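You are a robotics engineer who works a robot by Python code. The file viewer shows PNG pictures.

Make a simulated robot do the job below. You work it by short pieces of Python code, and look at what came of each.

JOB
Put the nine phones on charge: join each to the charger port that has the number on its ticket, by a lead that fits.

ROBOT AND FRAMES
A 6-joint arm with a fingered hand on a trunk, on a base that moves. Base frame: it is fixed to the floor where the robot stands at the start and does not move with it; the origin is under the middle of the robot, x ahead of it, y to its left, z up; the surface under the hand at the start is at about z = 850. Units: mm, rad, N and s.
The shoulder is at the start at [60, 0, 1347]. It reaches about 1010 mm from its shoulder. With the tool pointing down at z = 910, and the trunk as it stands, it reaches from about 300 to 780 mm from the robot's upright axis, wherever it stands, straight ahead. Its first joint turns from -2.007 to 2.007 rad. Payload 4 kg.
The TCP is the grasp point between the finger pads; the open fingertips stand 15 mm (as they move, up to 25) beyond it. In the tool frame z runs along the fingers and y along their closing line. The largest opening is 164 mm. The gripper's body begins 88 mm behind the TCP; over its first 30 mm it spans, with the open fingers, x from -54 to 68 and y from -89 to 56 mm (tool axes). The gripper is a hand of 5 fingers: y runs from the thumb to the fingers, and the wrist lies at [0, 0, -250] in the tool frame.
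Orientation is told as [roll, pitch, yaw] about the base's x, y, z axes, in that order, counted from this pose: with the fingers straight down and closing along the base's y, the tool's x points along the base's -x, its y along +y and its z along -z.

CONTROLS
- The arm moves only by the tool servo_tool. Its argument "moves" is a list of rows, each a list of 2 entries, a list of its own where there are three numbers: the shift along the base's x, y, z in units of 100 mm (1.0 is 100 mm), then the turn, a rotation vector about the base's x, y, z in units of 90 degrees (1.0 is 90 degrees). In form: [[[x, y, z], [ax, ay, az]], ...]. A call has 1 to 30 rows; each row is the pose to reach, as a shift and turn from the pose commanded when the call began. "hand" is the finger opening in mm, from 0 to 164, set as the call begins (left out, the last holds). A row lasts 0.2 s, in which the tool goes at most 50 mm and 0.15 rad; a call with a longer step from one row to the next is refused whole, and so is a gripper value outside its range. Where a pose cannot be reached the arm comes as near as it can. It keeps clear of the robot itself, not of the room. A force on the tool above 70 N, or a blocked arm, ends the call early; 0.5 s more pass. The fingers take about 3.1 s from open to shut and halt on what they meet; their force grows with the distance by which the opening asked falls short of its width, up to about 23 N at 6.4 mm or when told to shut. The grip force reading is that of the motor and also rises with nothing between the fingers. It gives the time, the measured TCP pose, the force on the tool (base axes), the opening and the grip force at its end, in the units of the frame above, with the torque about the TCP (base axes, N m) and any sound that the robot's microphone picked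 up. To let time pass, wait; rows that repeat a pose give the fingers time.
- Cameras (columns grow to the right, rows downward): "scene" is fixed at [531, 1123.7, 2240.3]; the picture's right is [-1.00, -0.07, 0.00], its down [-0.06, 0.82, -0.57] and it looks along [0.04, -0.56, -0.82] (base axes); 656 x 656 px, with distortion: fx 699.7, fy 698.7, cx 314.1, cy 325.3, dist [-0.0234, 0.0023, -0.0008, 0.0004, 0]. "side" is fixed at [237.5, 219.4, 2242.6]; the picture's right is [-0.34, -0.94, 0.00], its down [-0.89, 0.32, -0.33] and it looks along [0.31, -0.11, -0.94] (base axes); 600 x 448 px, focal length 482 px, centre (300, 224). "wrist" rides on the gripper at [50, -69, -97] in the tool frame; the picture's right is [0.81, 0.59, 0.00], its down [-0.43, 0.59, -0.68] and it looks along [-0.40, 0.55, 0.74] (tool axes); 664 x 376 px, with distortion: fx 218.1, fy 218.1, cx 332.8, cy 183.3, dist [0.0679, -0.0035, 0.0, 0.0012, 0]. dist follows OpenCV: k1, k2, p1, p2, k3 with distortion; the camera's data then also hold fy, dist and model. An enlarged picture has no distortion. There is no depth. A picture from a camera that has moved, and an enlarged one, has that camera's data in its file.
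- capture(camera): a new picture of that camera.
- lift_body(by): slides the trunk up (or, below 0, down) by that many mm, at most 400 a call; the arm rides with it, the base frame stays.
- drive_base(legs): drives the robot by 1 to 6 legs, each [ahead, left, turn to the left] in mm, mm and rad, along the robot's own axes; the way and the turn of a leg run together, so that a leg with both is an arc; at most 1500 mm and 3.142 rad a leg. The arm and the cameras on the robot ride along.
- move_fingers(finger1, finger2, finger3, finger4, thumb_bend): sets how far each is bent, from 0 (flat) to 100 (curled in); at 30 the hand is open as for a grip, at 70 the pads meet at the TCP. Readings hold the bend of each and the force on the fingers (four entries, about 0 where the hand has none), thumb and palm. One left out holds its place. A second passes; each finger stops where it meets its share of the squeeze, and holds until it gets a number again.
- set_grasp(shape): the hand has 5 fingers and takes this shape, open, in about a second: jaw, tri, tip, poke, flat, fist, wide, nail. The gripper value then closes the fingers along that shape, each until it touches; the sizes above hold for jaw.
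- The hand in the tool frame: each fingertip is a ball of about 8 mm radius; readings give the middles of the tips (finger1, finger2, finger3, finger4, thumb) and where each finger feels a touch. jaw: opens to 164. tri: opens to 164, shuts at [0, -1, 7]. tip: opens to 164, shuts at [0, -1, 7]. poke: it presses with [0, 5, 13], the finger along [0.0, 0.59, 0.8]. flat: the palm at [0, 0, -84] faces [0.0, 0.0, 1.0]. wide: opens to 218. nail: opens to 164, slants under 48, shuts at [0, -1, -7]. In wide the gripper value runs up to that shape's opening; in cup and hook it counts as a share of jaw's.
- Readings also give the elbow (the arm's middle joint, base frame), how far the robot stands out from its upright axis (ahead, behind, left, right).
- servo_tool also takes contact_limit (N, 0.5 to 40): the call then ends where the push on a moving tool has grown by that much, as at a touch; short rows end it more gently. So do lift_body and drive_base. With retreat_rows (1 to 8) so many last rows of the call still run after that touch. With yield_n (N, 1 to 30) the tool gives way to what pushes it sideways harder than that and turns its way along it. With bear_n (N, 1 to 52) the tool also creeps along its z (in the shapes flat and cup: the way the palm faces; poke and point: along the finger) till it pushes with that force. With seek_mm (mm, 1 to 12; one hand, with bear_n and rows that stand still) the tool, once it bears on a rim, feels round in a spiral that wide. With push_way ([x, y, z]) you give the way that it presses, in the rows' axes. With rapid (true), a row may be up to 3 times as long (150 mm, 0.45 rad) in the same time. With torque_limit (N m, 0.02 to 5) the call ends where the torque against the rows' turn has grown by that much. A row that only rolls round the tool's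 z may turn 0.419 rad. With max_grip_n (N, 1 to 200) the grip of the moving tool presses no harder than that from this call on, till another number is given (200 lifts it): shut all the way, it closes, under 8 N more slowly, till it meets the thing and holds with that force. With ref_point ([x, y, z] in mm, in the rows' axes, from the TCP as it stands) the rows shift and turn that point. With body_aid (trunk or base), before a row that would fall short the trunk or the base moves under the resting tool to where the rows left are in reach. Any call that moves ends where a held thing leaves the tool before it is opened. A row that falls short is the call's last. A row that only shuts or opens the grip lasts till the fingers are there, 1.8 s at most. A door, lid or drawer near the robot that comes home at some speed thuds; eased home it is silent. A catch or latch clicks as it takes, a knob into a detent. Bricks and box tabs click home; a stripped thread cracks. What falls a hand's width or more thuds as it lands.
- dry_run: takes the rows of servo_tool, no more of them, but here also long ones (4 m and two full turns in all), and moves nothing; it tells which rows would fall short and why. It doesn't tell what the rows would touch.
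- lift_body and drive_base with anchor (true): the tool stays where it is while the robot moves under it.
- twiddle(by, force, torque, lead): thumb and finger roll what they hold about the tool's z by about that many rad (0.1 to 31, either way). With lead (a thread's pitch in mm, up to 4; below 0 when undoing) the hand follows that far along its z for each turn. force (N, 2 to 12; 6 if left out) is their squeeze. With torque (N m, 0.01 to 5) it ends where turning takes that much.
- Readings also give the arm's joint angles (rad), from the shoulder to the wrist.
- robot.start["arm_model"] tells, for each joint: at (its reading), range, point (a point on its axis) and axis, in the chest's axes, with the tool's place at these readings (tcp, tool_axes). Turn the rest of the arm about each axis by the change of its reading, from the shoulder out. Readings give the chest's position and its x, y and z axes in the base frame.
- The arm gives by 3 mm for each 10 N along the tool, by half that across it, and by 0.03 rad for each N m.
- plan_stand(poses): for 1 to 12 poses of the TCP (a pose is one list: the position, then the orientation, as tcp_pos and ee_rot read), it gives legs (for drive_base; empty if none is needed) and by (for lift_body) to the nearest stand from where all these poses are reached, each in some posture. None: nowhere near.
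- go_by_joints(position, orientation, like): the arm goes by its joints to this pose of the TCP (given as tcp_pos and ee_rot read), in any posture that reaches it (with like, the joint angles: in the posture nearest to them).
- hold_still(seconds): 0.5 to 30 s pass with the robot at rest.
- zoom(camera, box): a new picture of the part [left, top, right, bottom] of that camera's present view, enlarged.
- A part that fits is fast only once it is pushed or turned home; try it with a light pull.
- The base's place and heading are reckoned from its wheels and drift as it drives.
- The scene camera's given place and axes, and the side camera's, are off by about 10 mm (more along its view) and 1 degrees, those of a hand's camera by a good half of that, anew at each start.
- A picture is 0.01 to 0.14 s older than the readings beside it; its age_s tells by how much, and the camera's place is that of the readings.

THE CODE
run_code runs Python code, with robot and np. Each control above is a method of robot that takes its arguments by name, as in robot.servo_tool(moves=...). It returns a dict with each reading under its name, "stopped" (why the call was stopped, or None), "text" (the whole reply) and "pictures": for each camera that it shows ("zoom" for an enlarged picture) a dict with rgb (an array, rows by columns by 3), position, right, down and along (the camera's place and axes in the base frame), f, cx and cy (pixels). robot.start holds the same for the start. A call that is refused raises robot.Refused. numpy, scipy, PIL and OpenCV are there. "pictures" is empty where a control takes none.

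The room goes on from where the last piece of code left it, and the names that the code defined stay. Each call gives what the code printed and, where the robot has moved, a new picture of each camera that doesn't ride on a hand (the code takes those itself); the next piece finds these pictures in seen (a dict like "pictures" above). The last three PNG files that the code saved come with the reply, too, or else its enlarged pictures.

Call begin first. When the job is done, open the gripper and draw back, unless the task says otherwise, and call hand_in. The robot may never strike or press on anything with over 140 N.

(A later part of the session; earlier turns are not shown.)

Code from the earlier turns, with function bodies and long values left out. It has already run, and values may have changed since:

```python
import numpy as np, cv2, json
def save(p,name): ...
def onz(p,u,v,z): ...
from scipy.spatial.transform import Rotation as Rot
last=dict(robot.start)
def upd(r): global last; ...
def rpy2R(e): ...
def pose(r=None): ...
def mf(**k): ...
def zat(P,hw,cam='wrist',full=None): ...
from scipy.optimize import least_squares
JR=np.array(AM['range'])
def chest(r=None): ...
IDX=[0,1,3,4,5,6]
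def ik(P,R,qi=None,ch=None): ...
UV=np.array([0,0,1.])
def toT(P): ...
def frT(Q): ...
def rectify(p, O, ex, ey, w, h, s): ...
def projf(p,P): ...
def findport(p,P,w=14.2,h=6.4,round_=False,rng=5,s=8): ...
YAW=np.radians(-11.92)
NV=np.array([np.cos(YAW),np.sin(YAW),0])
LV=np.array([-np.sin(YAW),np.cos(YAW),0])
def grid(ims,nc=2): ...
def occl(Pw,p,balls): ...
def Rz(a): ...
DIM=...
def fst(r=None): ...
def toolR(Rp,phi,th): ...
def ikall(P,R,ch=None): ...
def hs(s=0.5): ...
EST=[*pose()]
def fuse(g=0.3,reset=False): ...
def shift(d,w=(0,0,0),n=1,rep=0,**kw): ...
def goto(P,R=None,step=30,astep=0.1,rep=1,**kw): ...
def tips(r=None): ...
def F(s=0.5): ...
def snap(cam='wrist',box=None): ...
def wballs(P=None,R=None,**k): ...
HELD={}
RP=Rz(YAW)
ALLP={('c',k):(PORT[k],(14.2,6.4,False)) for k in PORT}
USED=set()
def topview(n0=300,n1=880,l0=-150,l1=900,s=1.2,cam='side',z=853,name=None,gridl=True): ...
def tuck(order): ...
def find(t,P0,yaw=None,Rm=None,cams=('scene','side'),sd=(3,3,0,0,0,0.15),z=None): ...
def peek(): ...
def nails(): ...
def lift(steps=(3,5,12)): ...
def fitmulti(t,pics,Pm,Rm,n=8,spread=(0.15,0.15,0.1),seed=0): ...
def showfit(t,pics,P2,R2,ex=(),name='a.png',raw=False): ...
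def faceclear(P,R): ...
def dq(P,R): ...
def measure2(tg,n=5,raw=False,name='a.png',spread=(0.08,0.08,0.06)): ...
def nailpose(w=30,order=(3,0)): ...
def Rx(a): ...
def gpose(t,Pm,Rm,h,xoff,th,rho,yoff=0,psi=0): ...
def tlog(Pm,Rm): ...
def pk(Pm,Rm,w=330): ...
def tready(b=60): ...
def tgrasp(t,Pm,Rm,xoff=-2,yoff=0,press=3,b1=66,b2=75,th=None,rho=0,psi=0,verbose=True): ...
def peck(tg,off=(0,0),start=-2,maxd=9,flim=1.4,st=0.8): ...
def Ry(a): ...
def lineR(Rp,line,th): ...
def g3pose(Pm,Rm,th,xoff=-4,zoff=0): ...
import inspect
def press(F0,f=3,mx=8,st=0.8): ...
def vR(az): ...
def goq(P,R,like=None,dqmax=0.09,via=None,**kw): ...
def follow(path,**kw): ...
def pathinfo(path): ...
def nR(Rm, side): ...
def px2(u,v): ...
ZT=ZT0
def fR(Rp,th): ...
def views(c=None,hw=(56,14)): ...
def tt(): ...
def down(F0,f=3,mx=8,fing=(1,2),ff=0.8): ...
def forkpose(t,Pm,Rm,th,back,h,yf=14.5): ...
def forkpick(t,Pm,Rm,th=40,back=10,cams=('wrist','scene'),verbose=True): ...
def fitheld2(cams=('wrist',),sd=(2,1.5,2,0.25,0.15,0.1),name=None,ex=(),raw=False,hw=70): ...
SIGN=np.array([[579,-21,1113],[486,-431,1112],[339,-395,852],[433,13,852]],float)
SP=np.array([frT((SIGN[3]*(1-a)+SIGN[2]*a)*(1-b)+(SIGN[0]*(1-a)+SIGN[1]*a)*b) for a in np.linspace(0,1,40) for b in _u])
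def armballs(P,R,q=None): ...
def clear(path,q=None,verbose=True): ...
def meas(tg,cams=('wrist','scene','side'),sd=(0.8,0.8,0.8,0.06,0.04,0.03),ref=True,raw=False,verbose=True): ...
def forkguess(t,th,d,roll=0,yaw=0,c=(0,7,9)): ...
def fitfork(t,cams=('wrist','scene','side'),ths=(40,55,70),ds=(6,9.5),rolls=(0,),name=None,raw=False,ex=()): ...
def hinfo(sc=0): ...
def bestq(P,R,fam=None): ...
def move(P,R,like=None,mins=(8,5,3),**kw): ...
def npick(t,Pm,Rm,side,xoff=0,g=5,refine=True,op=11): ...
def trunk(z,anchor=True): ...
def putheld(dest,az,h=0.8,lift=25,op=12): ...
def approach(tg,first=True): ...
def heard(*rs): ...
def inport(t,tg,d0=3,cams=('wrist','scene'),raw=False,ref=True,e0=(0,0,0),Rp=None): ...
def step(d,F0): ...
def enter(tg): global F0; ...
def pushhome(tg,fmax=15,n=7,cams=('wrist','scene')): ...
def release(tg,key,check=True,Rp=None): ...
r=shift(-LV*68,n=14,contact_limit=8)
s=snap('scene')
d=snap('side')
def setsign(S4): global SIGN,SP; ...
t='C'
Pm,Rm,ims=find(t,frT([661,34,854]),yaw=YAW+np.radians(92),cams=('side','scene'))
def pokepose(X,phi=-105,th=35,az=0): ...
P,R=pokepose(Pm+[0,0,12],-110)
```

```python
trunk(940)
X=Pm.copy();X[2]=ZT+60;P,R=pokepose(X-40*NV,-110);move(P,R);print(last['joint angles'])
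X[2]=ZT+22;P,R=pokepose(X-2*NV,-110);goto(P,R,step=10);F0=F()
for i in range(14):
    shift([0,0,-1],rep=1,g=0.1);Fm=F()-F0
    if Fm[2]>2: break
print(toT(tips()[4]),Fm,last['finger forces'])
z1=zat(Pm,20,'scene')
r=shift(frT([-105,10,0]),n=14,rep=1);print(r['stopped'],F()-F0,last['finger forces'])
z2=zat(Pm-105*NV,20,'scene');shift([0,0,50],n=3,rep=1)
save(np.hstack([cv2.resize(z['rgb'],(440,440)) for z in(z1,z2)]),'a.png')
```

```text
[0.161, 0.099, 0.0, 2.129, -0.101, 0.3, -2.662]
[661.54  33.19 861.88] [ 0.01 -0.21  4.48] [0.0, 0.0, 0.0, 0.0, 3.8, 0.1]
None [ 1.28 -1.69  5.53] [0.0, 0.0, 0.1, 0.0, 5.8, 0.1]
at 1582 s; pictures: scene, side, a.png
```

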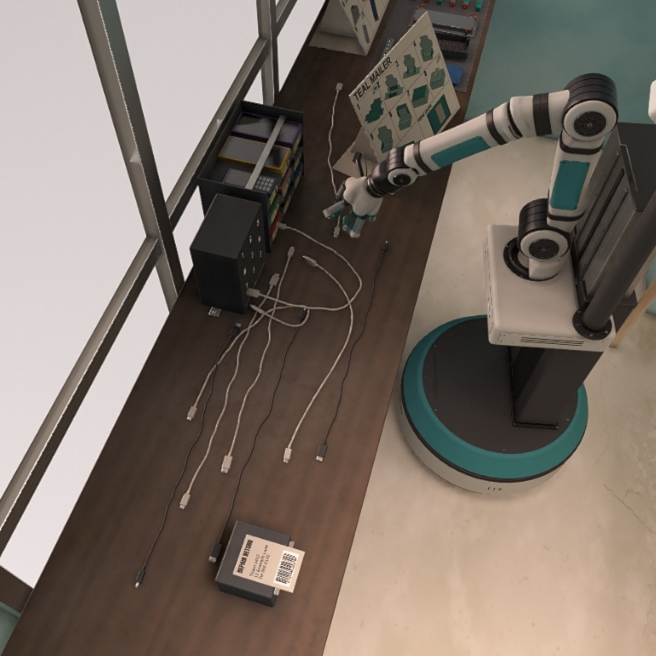

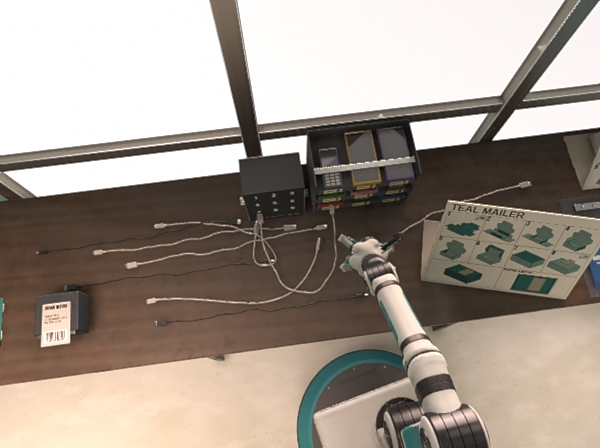

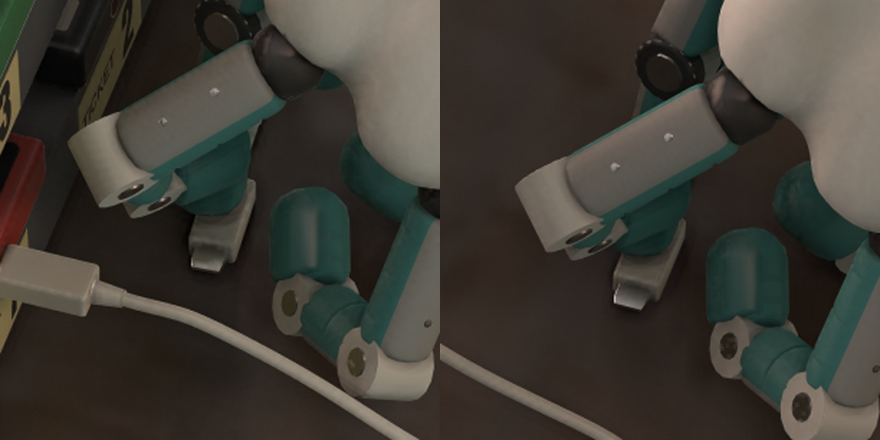

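```python
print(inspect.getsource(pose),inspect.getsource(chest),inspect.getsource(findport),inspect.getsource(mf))
trunk(1250)
t='C';Pm,Rm,ims=find(t,frT([555,44,854]),yaw=YAW+np.radians(100),cams=('scene',),sd=(5,5,0,0,0,0.2))
R=nR(Rm,1);print([np.round(q,2).tolist() for q in ikall(Pm+[0,0,80],R)])
move(Pm+[0,0,90],R);upd(robot.set_grasp(shape='nail'))
Pm,Rm=npick(t,Pm,Rm,1)
goto(frT([520,120,960]),step=15);goto(frT([430,480,1020]),step=15);hs()
print(last['finger forces'],last['joint angles']);save(snap(),'a.png')
```

```text
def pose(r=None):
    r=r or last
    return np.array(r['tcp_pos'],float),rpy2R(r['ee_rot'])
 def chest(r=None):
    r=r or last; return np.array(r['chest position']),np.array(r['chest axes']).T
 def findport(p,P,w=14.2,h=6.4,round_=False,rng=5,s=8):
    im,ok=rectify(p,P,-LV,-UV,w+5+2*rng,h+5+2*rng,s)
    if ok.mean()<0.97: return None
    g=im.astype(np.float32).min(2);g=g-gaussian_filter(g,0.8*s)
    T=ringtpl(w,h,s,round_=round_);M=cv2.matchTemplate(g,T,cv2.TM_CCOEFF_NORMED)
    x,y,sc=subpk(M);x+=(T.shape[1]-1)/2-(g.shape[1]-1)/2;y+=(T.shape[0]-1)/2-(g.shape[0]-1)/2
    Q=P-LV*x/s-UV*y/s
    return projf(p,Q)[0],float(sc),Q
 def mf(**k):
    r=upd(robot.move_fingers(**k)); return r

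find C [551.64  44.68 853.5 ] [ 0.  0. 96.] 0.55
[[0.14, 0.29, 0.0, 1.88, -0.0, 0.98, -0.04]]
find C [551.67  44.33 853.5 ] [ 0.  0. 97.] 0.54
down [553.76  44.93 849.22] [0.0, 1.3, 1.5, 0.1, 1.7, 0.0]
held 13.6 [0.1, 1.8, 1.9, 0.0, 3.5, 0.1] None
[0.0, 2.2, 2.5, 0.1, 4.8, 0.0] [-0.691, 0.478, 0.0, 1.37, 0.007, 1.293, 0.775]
at 1613 s; pictures: scene, side, a.png
```

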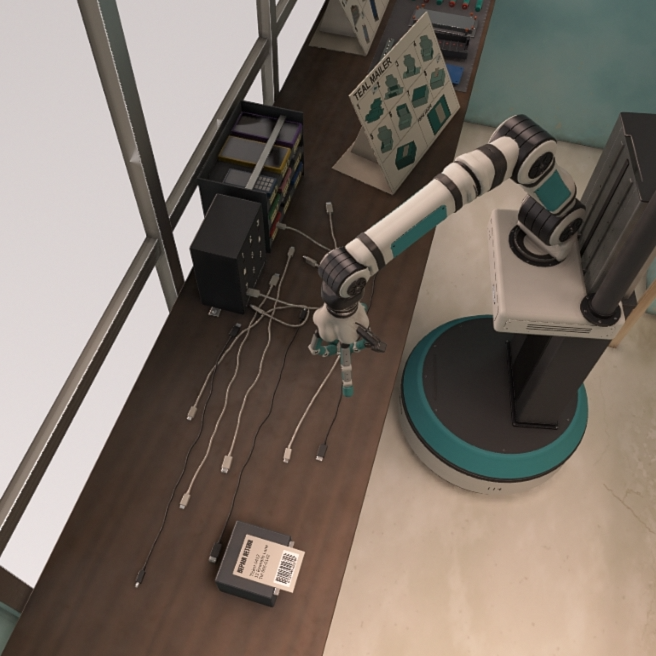

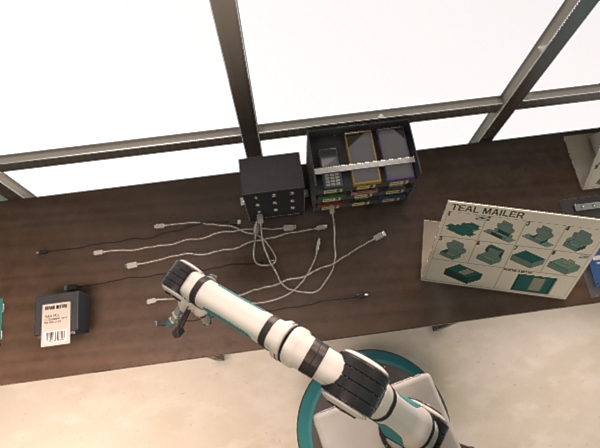

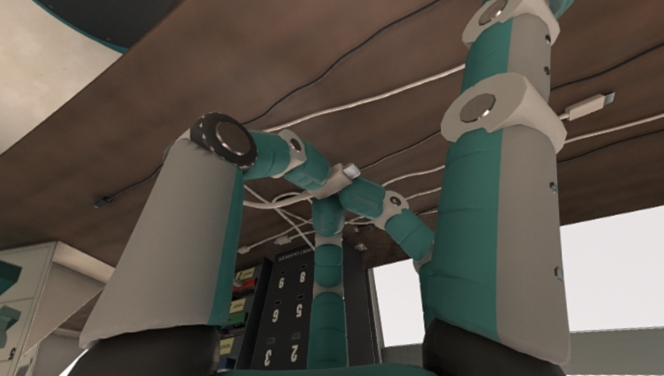

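```python
print(last['chest position'])
def trunk(z,anchor=True):
    for k in range(3):
        d=float(np.clip(z-last['chest position'][2],-400,400))
        if abs(d)<8: break
        r=upd(robot.lift_body(by=d,anchor=anchor));fuse(reset=True)
        if r['stopped'] or abs(z-last['chest position'][2])>8: print('trunk',r['stopped'],r['chest position'],r['text'][:160])
goto(frT([470,330,1030]),step=20)
trunk(1440,anchor=False) if False else None
d=1440-last['chest position'][2];print(d)
for k in range(4):
    r=upd(robot.lift_body(by=d/4));fuse(reset=True);shift(frT([8,-62,0]),n=4)
print(toT(EST[0]),last['chest position'])
goto(frT([500,60,1470]),step=12);hs(2);print(last['joint angles'],last['finger forces']);save(snap(),'a.png')
```

```text
[1.4, 1.8, 1049.2]
390.4000000000001
[ 501.53   86.08 1420.15] [0.5, 1.4, 1439.8]
[0.103, 0.01, 0.0, 1.827, -0.003, 1.307, -0.016] [0.0, 2.1, 2.0, 0.0, 4.2, 0.0]
at 1632 s; pictures: scene, side, a.png
```

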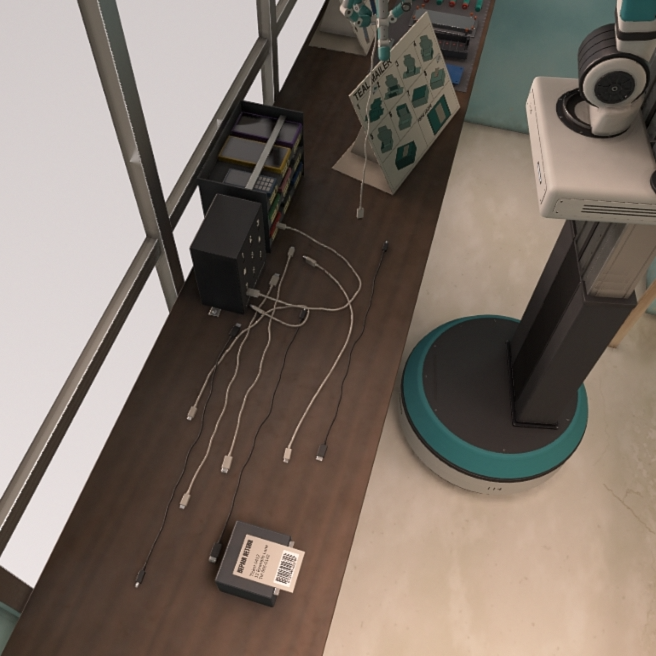

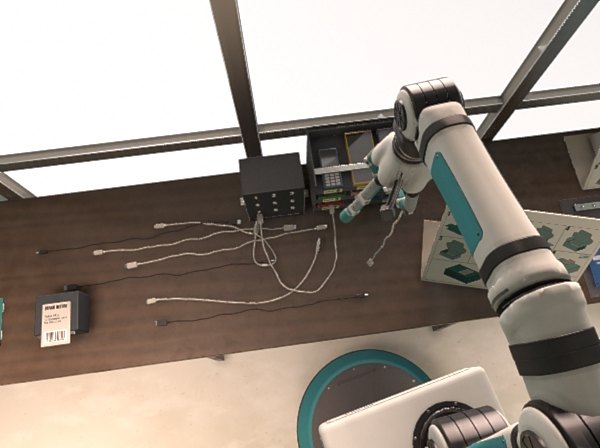

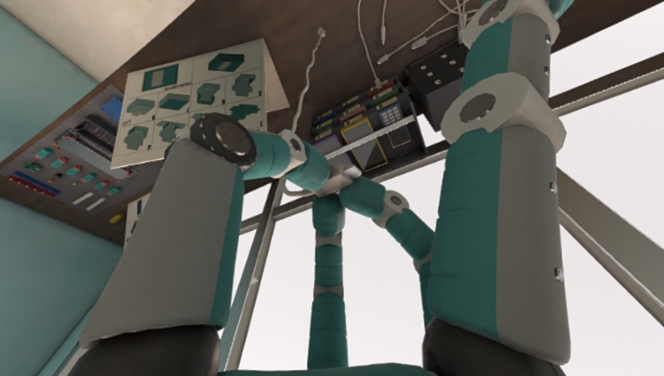

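```python
ODO=[np.eye(3),np.zeros(3)]
def pose(r=None):
    r=r or last
    return ODO[0]@np.array(r['tcp_pos'],float)+ODO[1],ODO[0]@rpy2R(r['ee_rot'])
def chest(r=None):
    r=r or last; return ODO[0]@np.array(r['chest position'])+ODO[1],ODO[0]@np.array(r['chest axes']).T
def run_rows(rows,g=0.3,**kw):
    r=upd(robot.servo_tool(moves=[[(ODO[0].T@np.array(d,float)/100).tolist(),(ODO[0].T@np.array(w,float)/(np.pi/2)).tolist()] for d,w in rows],**kw))
    if r['stopped'] or any(k in kw for k in('bear_n','yield_n','seek_mm')): fuse(reset=True)
    else:
        EST[0]=EST[0]+np.array(rows[-1][0]);EST[1]=Rot.from_rotvec(rows[-1][1]).as_matrix()@EST[1];fuse(g)
    return r
def drive(dn,dl):
    h=last['robot x, y, heading'][2];v=Rz(-h)@frT([dn,dl,0])
    r=upd(robot.drive_base(legs=[[float(v[0]),float(v[1]),0.0]]));fuse(reset=True);print(r['stopped'],r['robot x, y, heading'],toT(EST[0]),heard(r));return r
print([k for k in last if 'robot' in k])
goto(frT([440,60,1470]),step=10)
drive(-10,260);drive(0,260);hs(3);print(last['finger forces']);save(snap(),'a.png')
```

```text
['robot x, y, heading']
None [43.5, 253.8, -0.001] [ 428.32  318.64 1469.9 ] []
None [96.0, 516.6, 0.003] [ 425.88  586.31 1470.7 ] []
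[0.0, 2.6, 1.5, 0.0, 4.1, 0.0]
at 1644 s; pictures: scene, side, a.png
```

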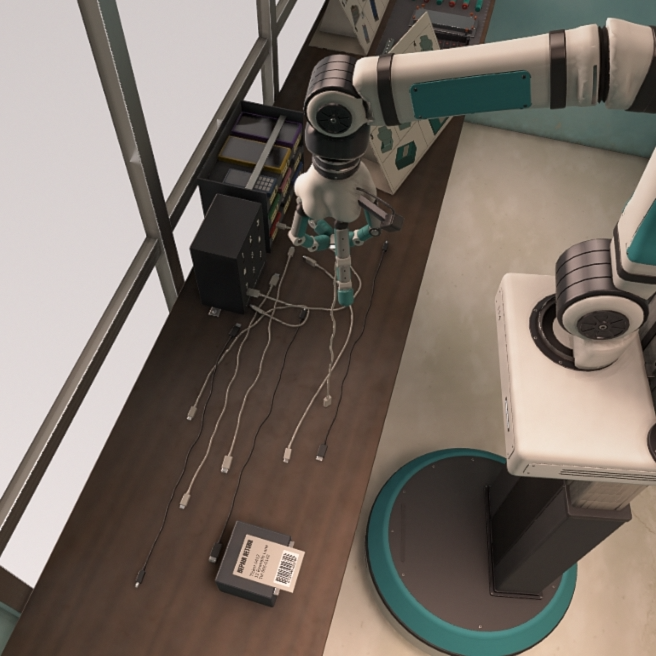

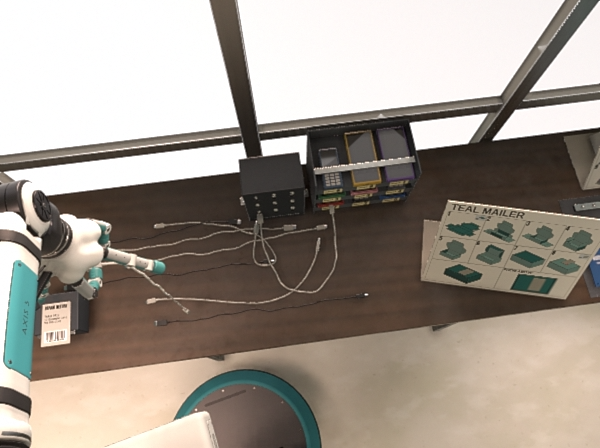

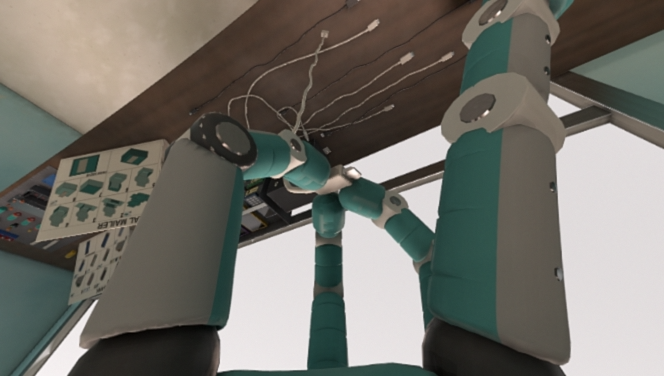

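```python
R=EST[1].copy()
for X in([372,500,1470],[372,520,1425],[372,620,1380],[372,760,1290],[372,880,1170],[372,980,1040],[372,1050,930]):
    q,e=ik(frT(X),R);print(X,q.round(2),round(e,1))
goto(frT([374,500,1465]),step=8);hs(2)
for X in([374,525,1420],[374,625,1380],[374,765,1290],[374,885,1170]): goto(frT(X),step=10,rep=0)
print(last['finger forces']);save(snap(),'a.png')
```

```text
[372, 500, 1470] [ 0.32 -0.31  0.    2.15 -0.01  1.31 -0.23] 0.0
[372, 520, 1425] [ 0.26 -0.29  0.    2.24 -0.01  1.19 -0.17] 0.0
[372, 620, 1380] [-0.04 -0.2   0.    2.29 -0.01  1.06  0.13] 0.0
[372, 760, 1290] [-0.39  0.1   0.    2.22 -0.01  0.83  0.48] 0.0
[372, 880, 1170] [-0.6   0.52  0.    2.   -0.01  0.62  0.69] 0.0
[372, 980, 1040] [-0.73  0.95  0.    1.65 -0.    0.55  0.82] 0.0
[372, 1050, 930] [-0.79  1.31  0.    1.23 -0.    0.6   0.88] 0.0
[0.0, 1.6, 1.2, 0.0, 2.9, 0.1]
at 1665 s; pictures: scene, side, a.png
```

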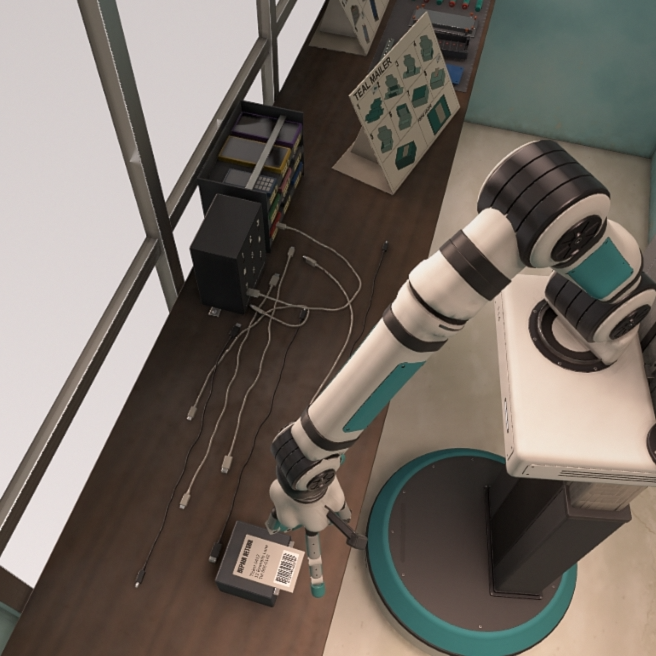

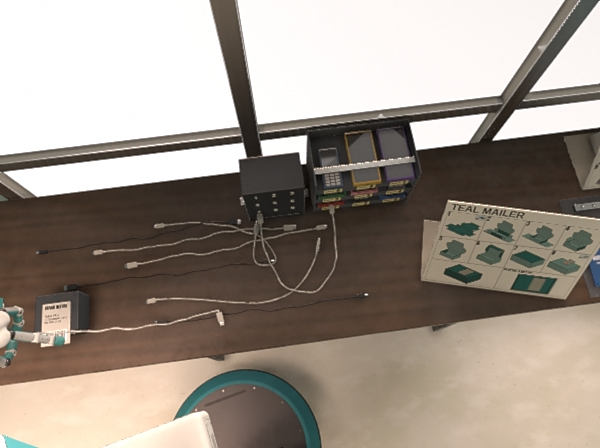

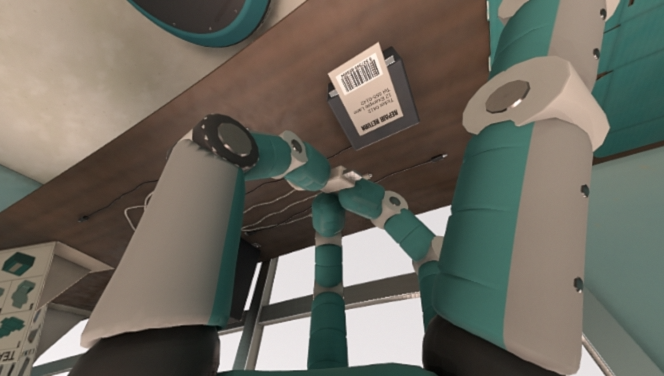

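```python
w=snap();save(cv2.resize(w['rgb'],(1328,752)),'a.png')
s=snap('side');print(toT(onz(s,3,300,852)),toT(onz(s,3,335,852)))
im,ok=rectify(w,frT([580,1050,851]),-LV,-NV,800,600,1.3);save(im,'b.png')
```

```text
[ 548.35 1100.    852.  ] [ 446.05 1093.46  852.  ]
at 1665 s; pictures: a.png, b.png
```

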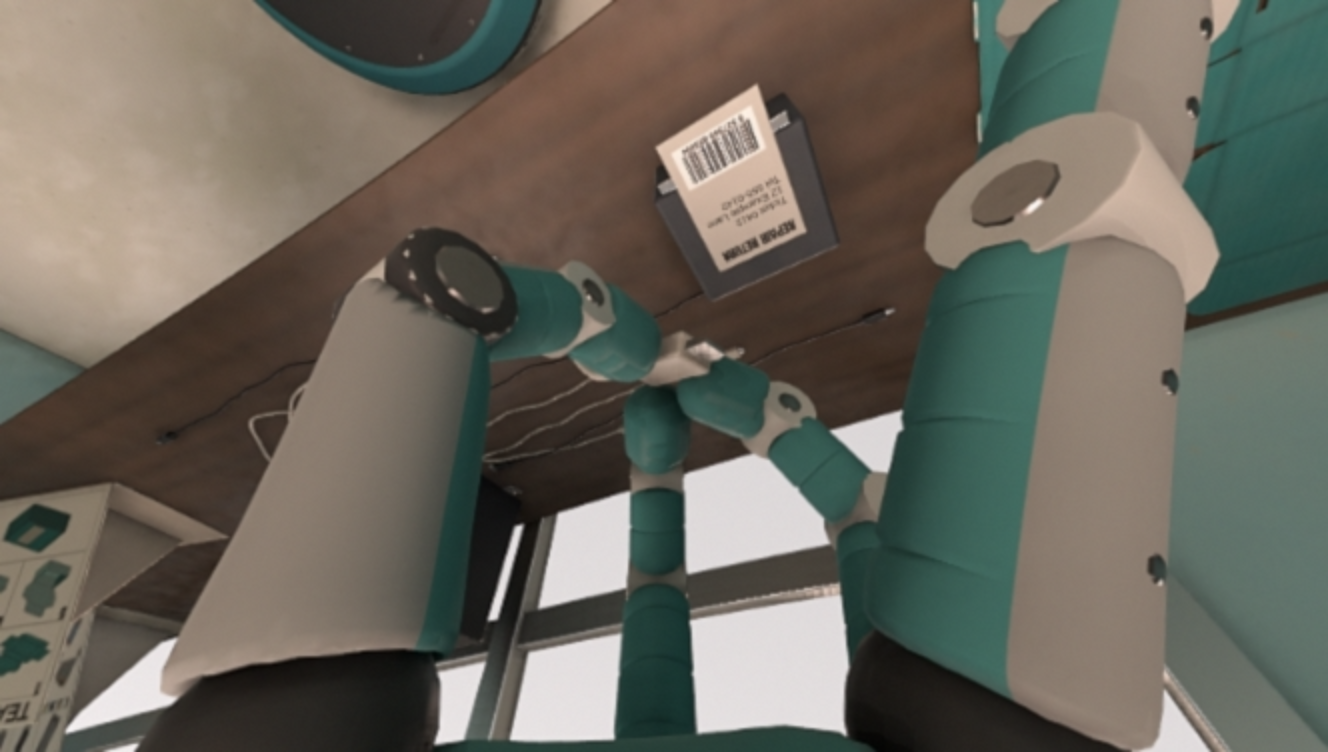

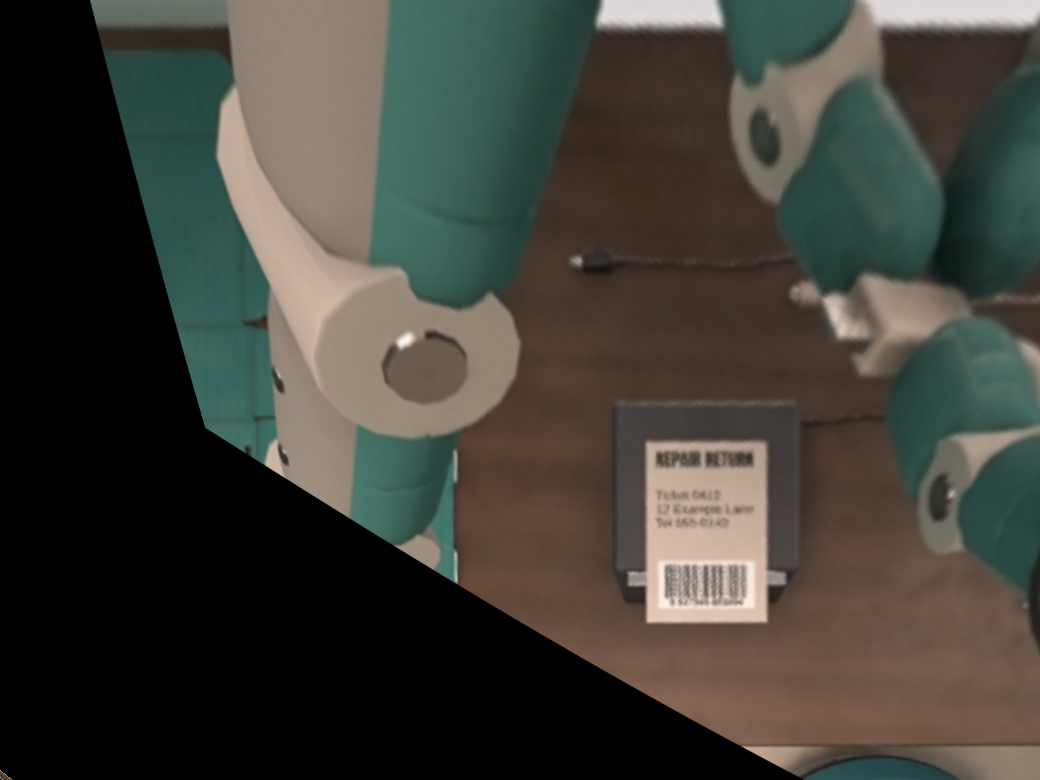

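```python
goto(frT([365,985,1040]),step=10,rep=0);goto(frT([356,1040,930]),step=10,rep=0);goto(frT([354,1040,874]),step=8);print(last['finger forces'],last['wrist_force'])
shift([0,0,0],rep=2,hand=26);hs();shift([0,0,90],n=4);HELD.clear()
move(frT([480,560,1060]),vR(120));trunk(1050)
P=frT([560,330,990]);R=fR(RP@Rz(0.2),45);print([np.round(q,2).tolist() for q in ikall(P,R)],last['joint angles'])
topview(290,800,100,1100,s=1.2,cam='scene',name='b.png')
```

```text
[0.0, 1.6, 1.2, 0.1, 2.3, 0.1] [0.6, -0.3, -1.1]
[[0.83, 0.12, 0.0, 2.14, -2.0, -0.6, -1.71], [0.83, 0.12, 0.0, 2.14, 1.14, 0.6, 1.43]] [0.159, -0.005, 0.0, 1.901, 0.0, 1.25, 1.103]
at 1689 s; pictures: scene, side, b.png
```

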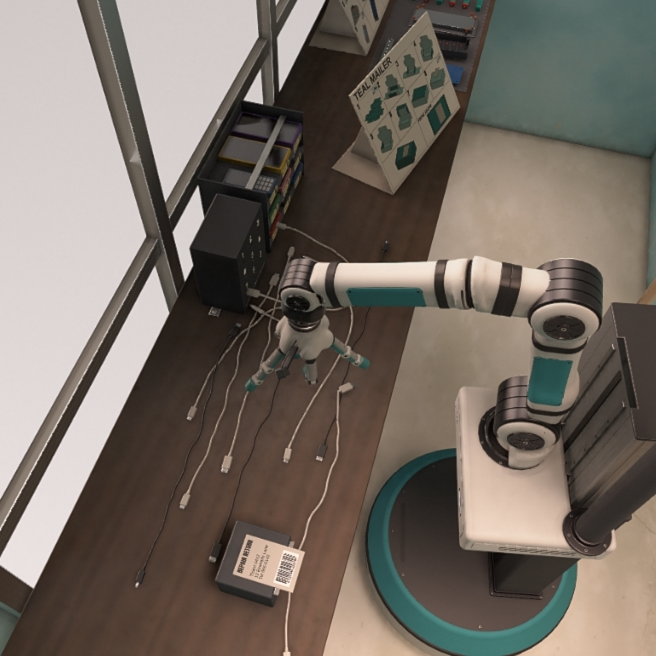

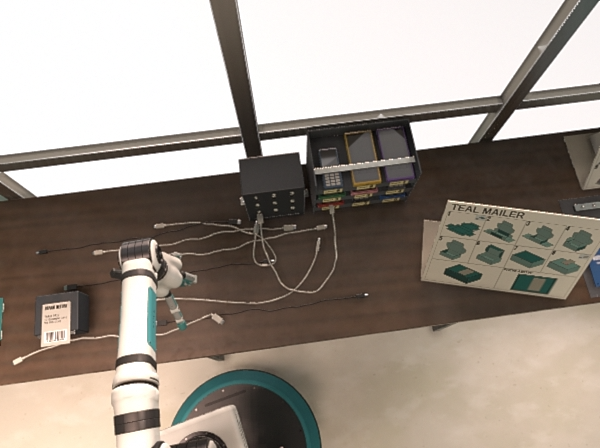

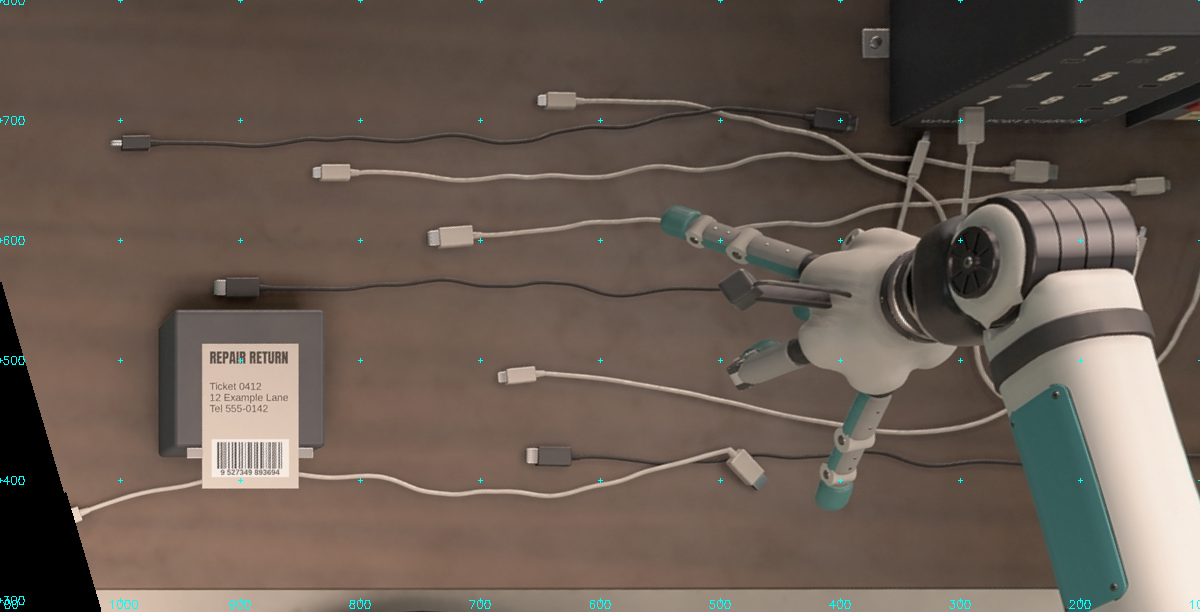

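```python
upd(robot.set_grasp(shape='tri'));shift([0,0,0],rep=0,hand=20)
def portobs(rng=4,maxn=9):
    f=snap();bl=wballs()[:-2];cand=[];obs=[]
    for k,(X,sh) in ALLP.items():
        if k in USED: continue
        C=np.array([X+LV*a*(sh[0]*0.55+rng)+UV*b*(sh[1]*0.55+rng) for a,b in((0,0),(1,1),(1,-1),(-1,1),(-1,-1))])
        if ((C-f['position'])@f['along']).min()<20: continue
        uv=projf(f,C)
        if uv.min()<8 or uv[:,0].max()>655 or uv[:,1].max()>368 or occl(C,f,bl).sum()>1: continue
        cand.append((np.linalg.norm(X-EST[0]),k))
    for _,k in sorted(cand)[:maxn]:
        X,sh=ALLP[k];z=zat(X,55 if rng<6 else 75,full=f);o=findport(z,X,*sh,rng=rng)
        if o and o[1]>0.5: obs.append((z,X,o[0],k))
    return obs
def odofit(obs):
    c=chest()[0].copy()
    def mv(z,x):
        Rw=Rz(x[3]);o=dict(z);o['position']=Rw@(z['position']-c)+c+x[:3]
        for k in('right','down','along'): o[k]=Rw@z[k]
        return o
    res=lambda x:np.r_[np.ravel([(projf(mv(z,x),X)[0]-uv)/z['f']*np.linalg.norm(X-z['position'])/0.4 for z,X,uv,k in obs]),x[:2]/15,x[2]/1.5,x[3]/0.01]
    s=least_squares(res,np.zeros(4),loss='soft_l1');x=s.x;print(len(obs),'odo',toT(x[:3]).round(2),round(x[3]*1000,1),'mrad rms',(np.sqrt((s.fun[:-4]**2).mean())*0.4).round(2))
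    Rw=Rz(x[3]);ODO[0]=Rw@ODO[0];ODO[1]=Rw@(ODO[1]-c)+c+x[:3];EST[0]=Rw@(EST[0]-c)+c+x[:3];EST[1]=Rw@EST[1]
move(frT([585,330,985]),fR(RP@Rz(0.1),50));hs();fuse(0.5)
odofit(portobs(12))
obs=portobs()
move(frT([590,200,1000]),fR(RP,55));hs();fuse(0.5);obs+=portobs()
move(frT([590,40,990]),fR(RP,55));hs();fuse(0.5);obs+=portobs();print(last['joint angles'])
odofit(obs);save(snap(),'a.png')
```

```text
follow err 4.3 time: 1699.1
tcp_pos: [642.4, 205.4, 983.0]
ee_rot: [-0.874, 0.0, 1.461]
wrist_force: [0.4, -0.3, 0.1]
ft_torque: [-0.01, -0.01, 0.0]
grip_width: 20.6
1 odo [ 1.06 -4.84  0.01] -1.3 mrad rms 0.0
follow err 4.4 time: 1701.3
tcp_pos: [617.1, 76.2, 1002.1]
ee_rot: [-0.957, 0.003, 1.365]
wrist_force: [-0.8, 0.7, -0.4]
ft_torque: [0.0, -0.03, 0.0]
grip_width: 20.
[1.182, 0.609, 0.0, 1.525, 1.236, 0.803, 1.339]
16 odo [ 0.78  2.65 -0.41] -3.4 mrad rms 0.31
at 1704 s; pictures: scene, side, a.png
```

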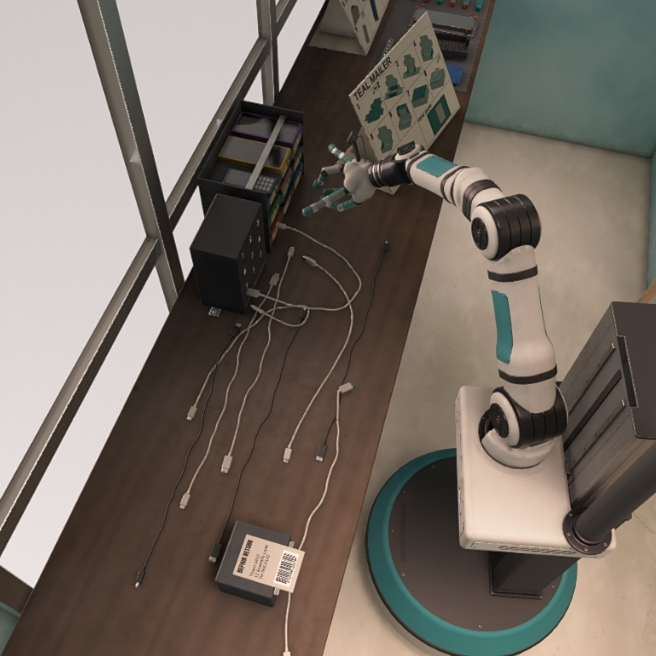

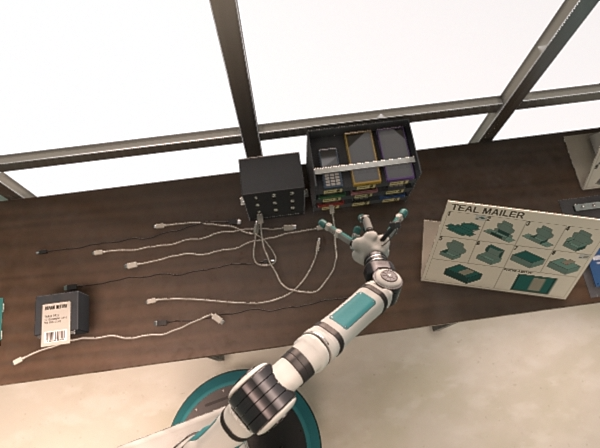

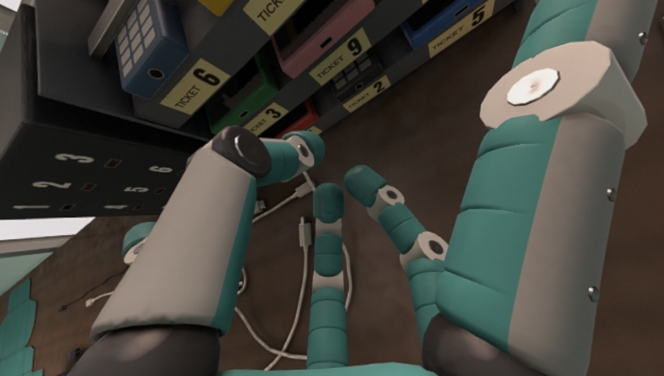

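```python
def leanR(azT,lean,azlean):
    # vertical hand with thumb towards azT, wrist leaning by lean deg towards azlean
    d=Rz(YAW+np.radians(azlean))[:,0];return Rot.from_rotvec(np.cross([0,0,1.],d)*np.radians(lean)).as_matrix()@vR(azT)
def okq(q,m=0.06): return (q[IDX]>JR[IDX,0]+m).all() and (q[IDX]<JR[IDX,1]-m).all()
def pressdrag(t,X0,az,path,R,f=2.5,zc=None,cams=('scene',)):
    Pm,Rm,ims=find(t,frT([X0[0],X0[1],854]),yaw=YAW+np.radians(az),cams=cams,sd=(4,4,0,0,0,0.15))
    top=ZT+DIM[t]['H'];tp=lambda X,z:np.array([X[0],X[1],z])-R@[0,5.5,12.5]
    q=bestq(tp(Pm,top+50),R);print(q.round(2))
    for X in path:
        q2,e=ik(tp(frT([X[0],X[1],0]),top),R,q)
        if e>0.5 or not okq(q2,0.02): print('path end',q2.round(2),e);raise RuntimeError('reach')
    move(tp(Pm,top+60),R,like=q);goto(tp(Pm,top+4),R,step=12);F0=F()
    for i in range(12):
        shift([0,0,-1],rep=1,g=0.1);Fm=F()-F0
        if Fm[2]>f: break
    print('press',Fm.round(1),last['finger forces']);c=toT(Pm)[:2]
    for X in path:
        d=np.array(X)-c;c=np.array(X);n=int(np.ceil(np.linalg.norm(d)/90))
        for k in range(n):
            Fm=F()-F0;dz=np.clip((Fm[2]-4)*0.25,-1.2,1.2)
            r=shift(frT([d[0]/n,d[1]/n,dz]),n=8,g=0.1)
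            if r['stopped']: print(r['stopped']);break
    print('end',(F()-F0).round(1));shift([0,0,70],n=3,rep=1)
move(frT([520,400,1020]),fR(RP@Rz(0.4),30));upd(robot.set_grasp(shape='poke'))
R=leanR(110,22,215)
pressdrag('C',(716,635),90,[(735,800),(765,1020)],R)
topview(290,800,100,1100,s=1.2,cam='scene',name='b.png')
```

```text
find C [715.34 633.51 853.5 ] [ 0.   0.  88.3] 0.5
[0.12 0.56 0.   1.55 0.29 0.71 1.11]
path end [-0.39  1.4   0.    0.21  0.    1.13  1.82] 6.389625638563928
Traceback (most recent call last):
  File "code140", line 27, in <module>
    pressdrag('C',(716,635),90,[(735,800),(765,1020)],R)
    ~~~~~~~~~^^^^^^^^^^^^^^^^^^^^^^^^^^^^^^^^^^^^^^^^^^^
  File "code140", line 12, in pressdrag
    if e>0.5 or not okq(q2,0.02): print('path end',q2.round(2),e);raise RuntimeError('reach')
                                                                  ^^^^^^^^^^^^^^^^^^^^^^^^^^^
RuntimeError: reach
at 1710 s; pictures: scene, side, 2684_zoom.png
```

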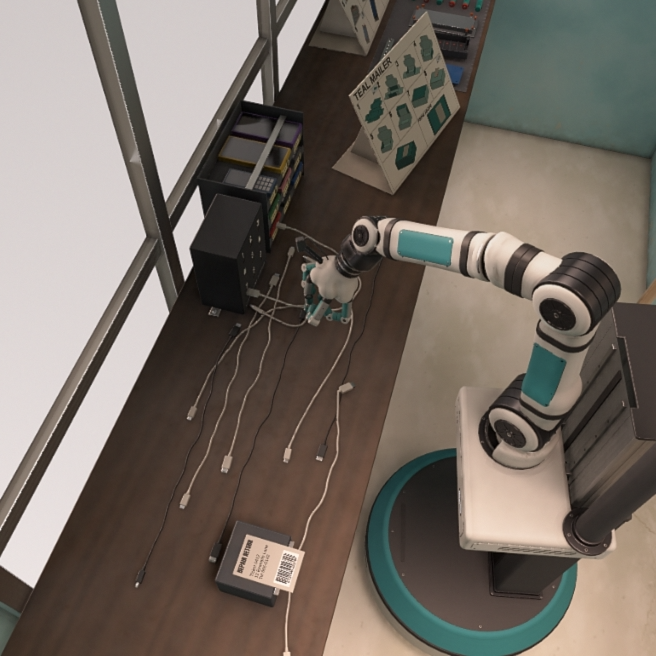

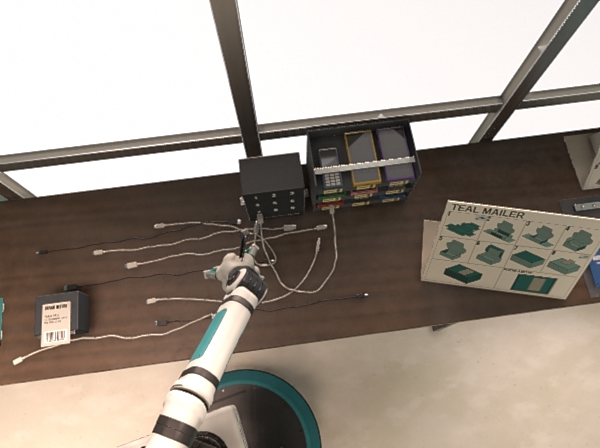

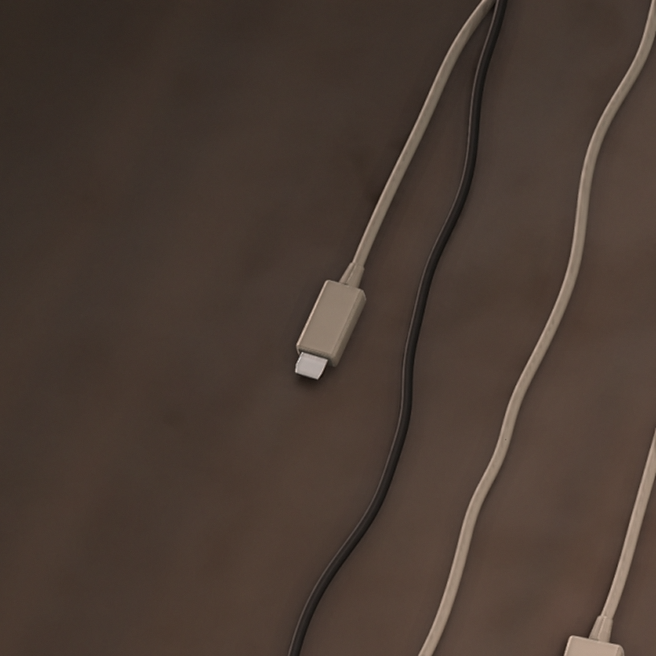

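```python
R=leanR(72,30,215)
pressdrag('C',(716,635),90,[(735,800),(752,1020)],R)
topview(290,800,100,1100,s=1.2,cam='side',name='b.png')
```

```text
find C [715.34 633.5  853.5 ] [ 0.   0.  88.1] 0.5
[0.15 0.52 0.   1.66 0.52 0.57 1.55]
press [ 0.9 -0.4  4.3] [0.0, 0.0, 0.0, 0.0, 4.0, 0.1]
end [ 0.5 -0.3  0.3]
at 1734 s; pictures: scene, side, b.png
```

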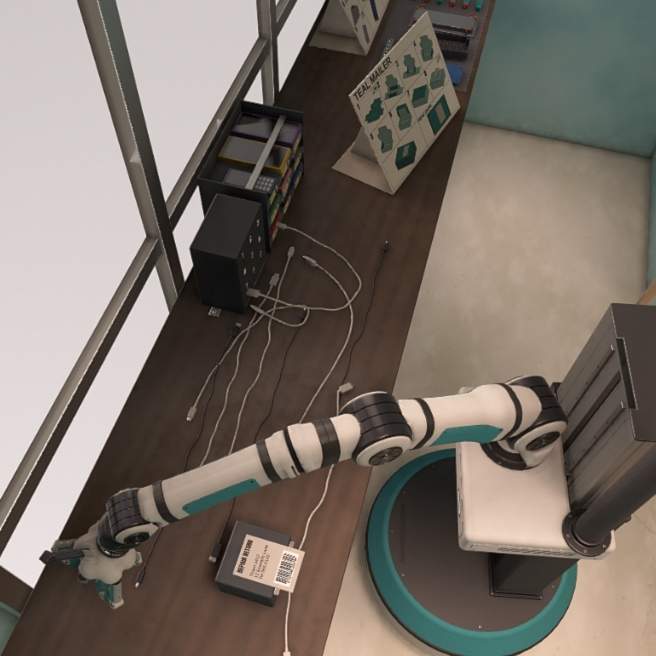

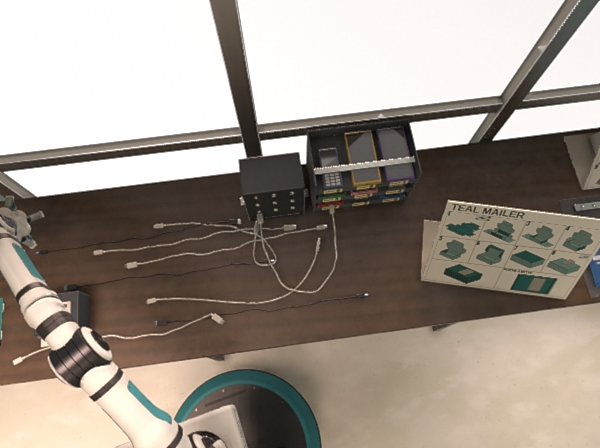

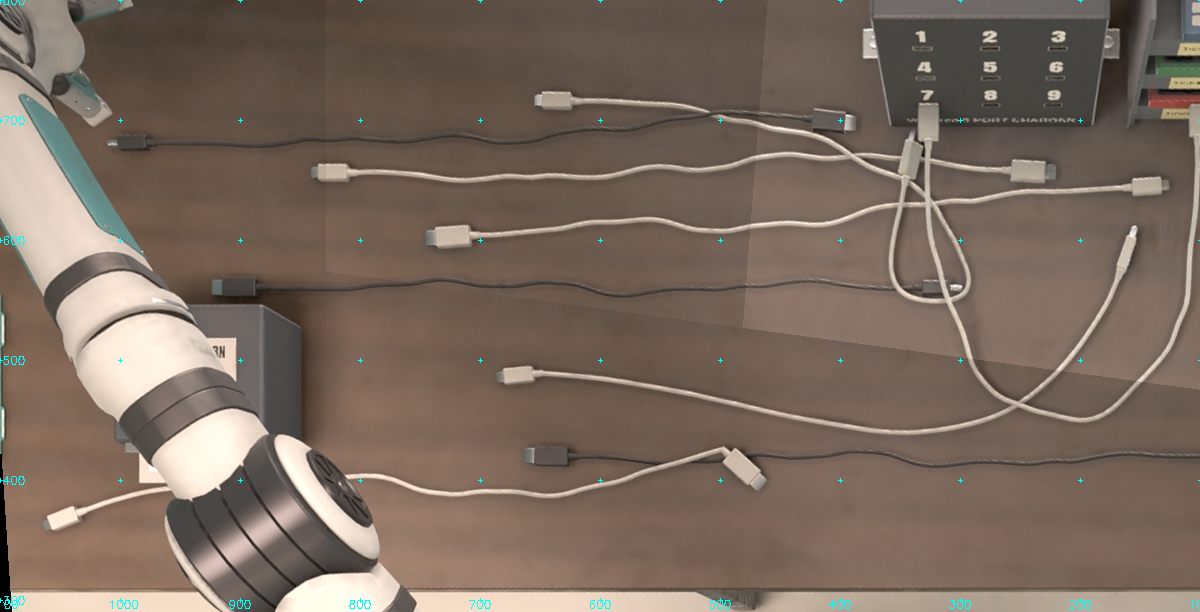

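```python
t='C';Pm,Rm,ims=find(t,frT([716,635,854]),yaw=YAW+np.radians(90),cams=('side',));print(last['fingertips'][4])
tp=lambda X,z:np.array([X[0],X[1],z])-R@[0,4,5.5]
goto(tp(Pm,930),R);goto(tp(Pm,868),R,step=12);F0=F()
for i in range(12):
    shift([0,0,-1],rep=1,g=0.1);Fm=F()-F0
    if Fm[2]>2.5: break
print(toT(tips()[4]),toT(EST[0]+EST[1]@last['touch'][4]),Fm,toT(Pm))
a=[cv2.resize(zat(Pm,16,'scene')['rgb'],(400,400))]
for k in range(2):
    shift(frT([2,20,0]),n=4,rep=1,g=0.1);print(toT(tips()[4]),F()-F0,last['finger forces']);a.append(cv2.resize(zat(Pm+LV*20,16,'scene')['rgb'],(400,400)))
save(np.hstack(a),'a.png')
```

```text
find C [715.48 635.38 853.5 ] [ 0.   0.  88.7] 0.59
[-0.4, -0.1, 7.0]
[716.68 638.35 864.76] [716.6  644.1  856.47] [-0.35  0.74  3.71] [715.48 635.38 853.5 ]
[719.51 659.97 865.08] [-0.04  0.54  0.51] [0.1, 0.0, 0.1, 0.1, 0.0, 0.1]
[721.45 679.82 864.94] [ 0.52 -0.03  0.58] [0.0, 0.1, 0.0, 0.1, 0.0, 0.1]
at 1747 s; pictures: scene, side, a.png
```

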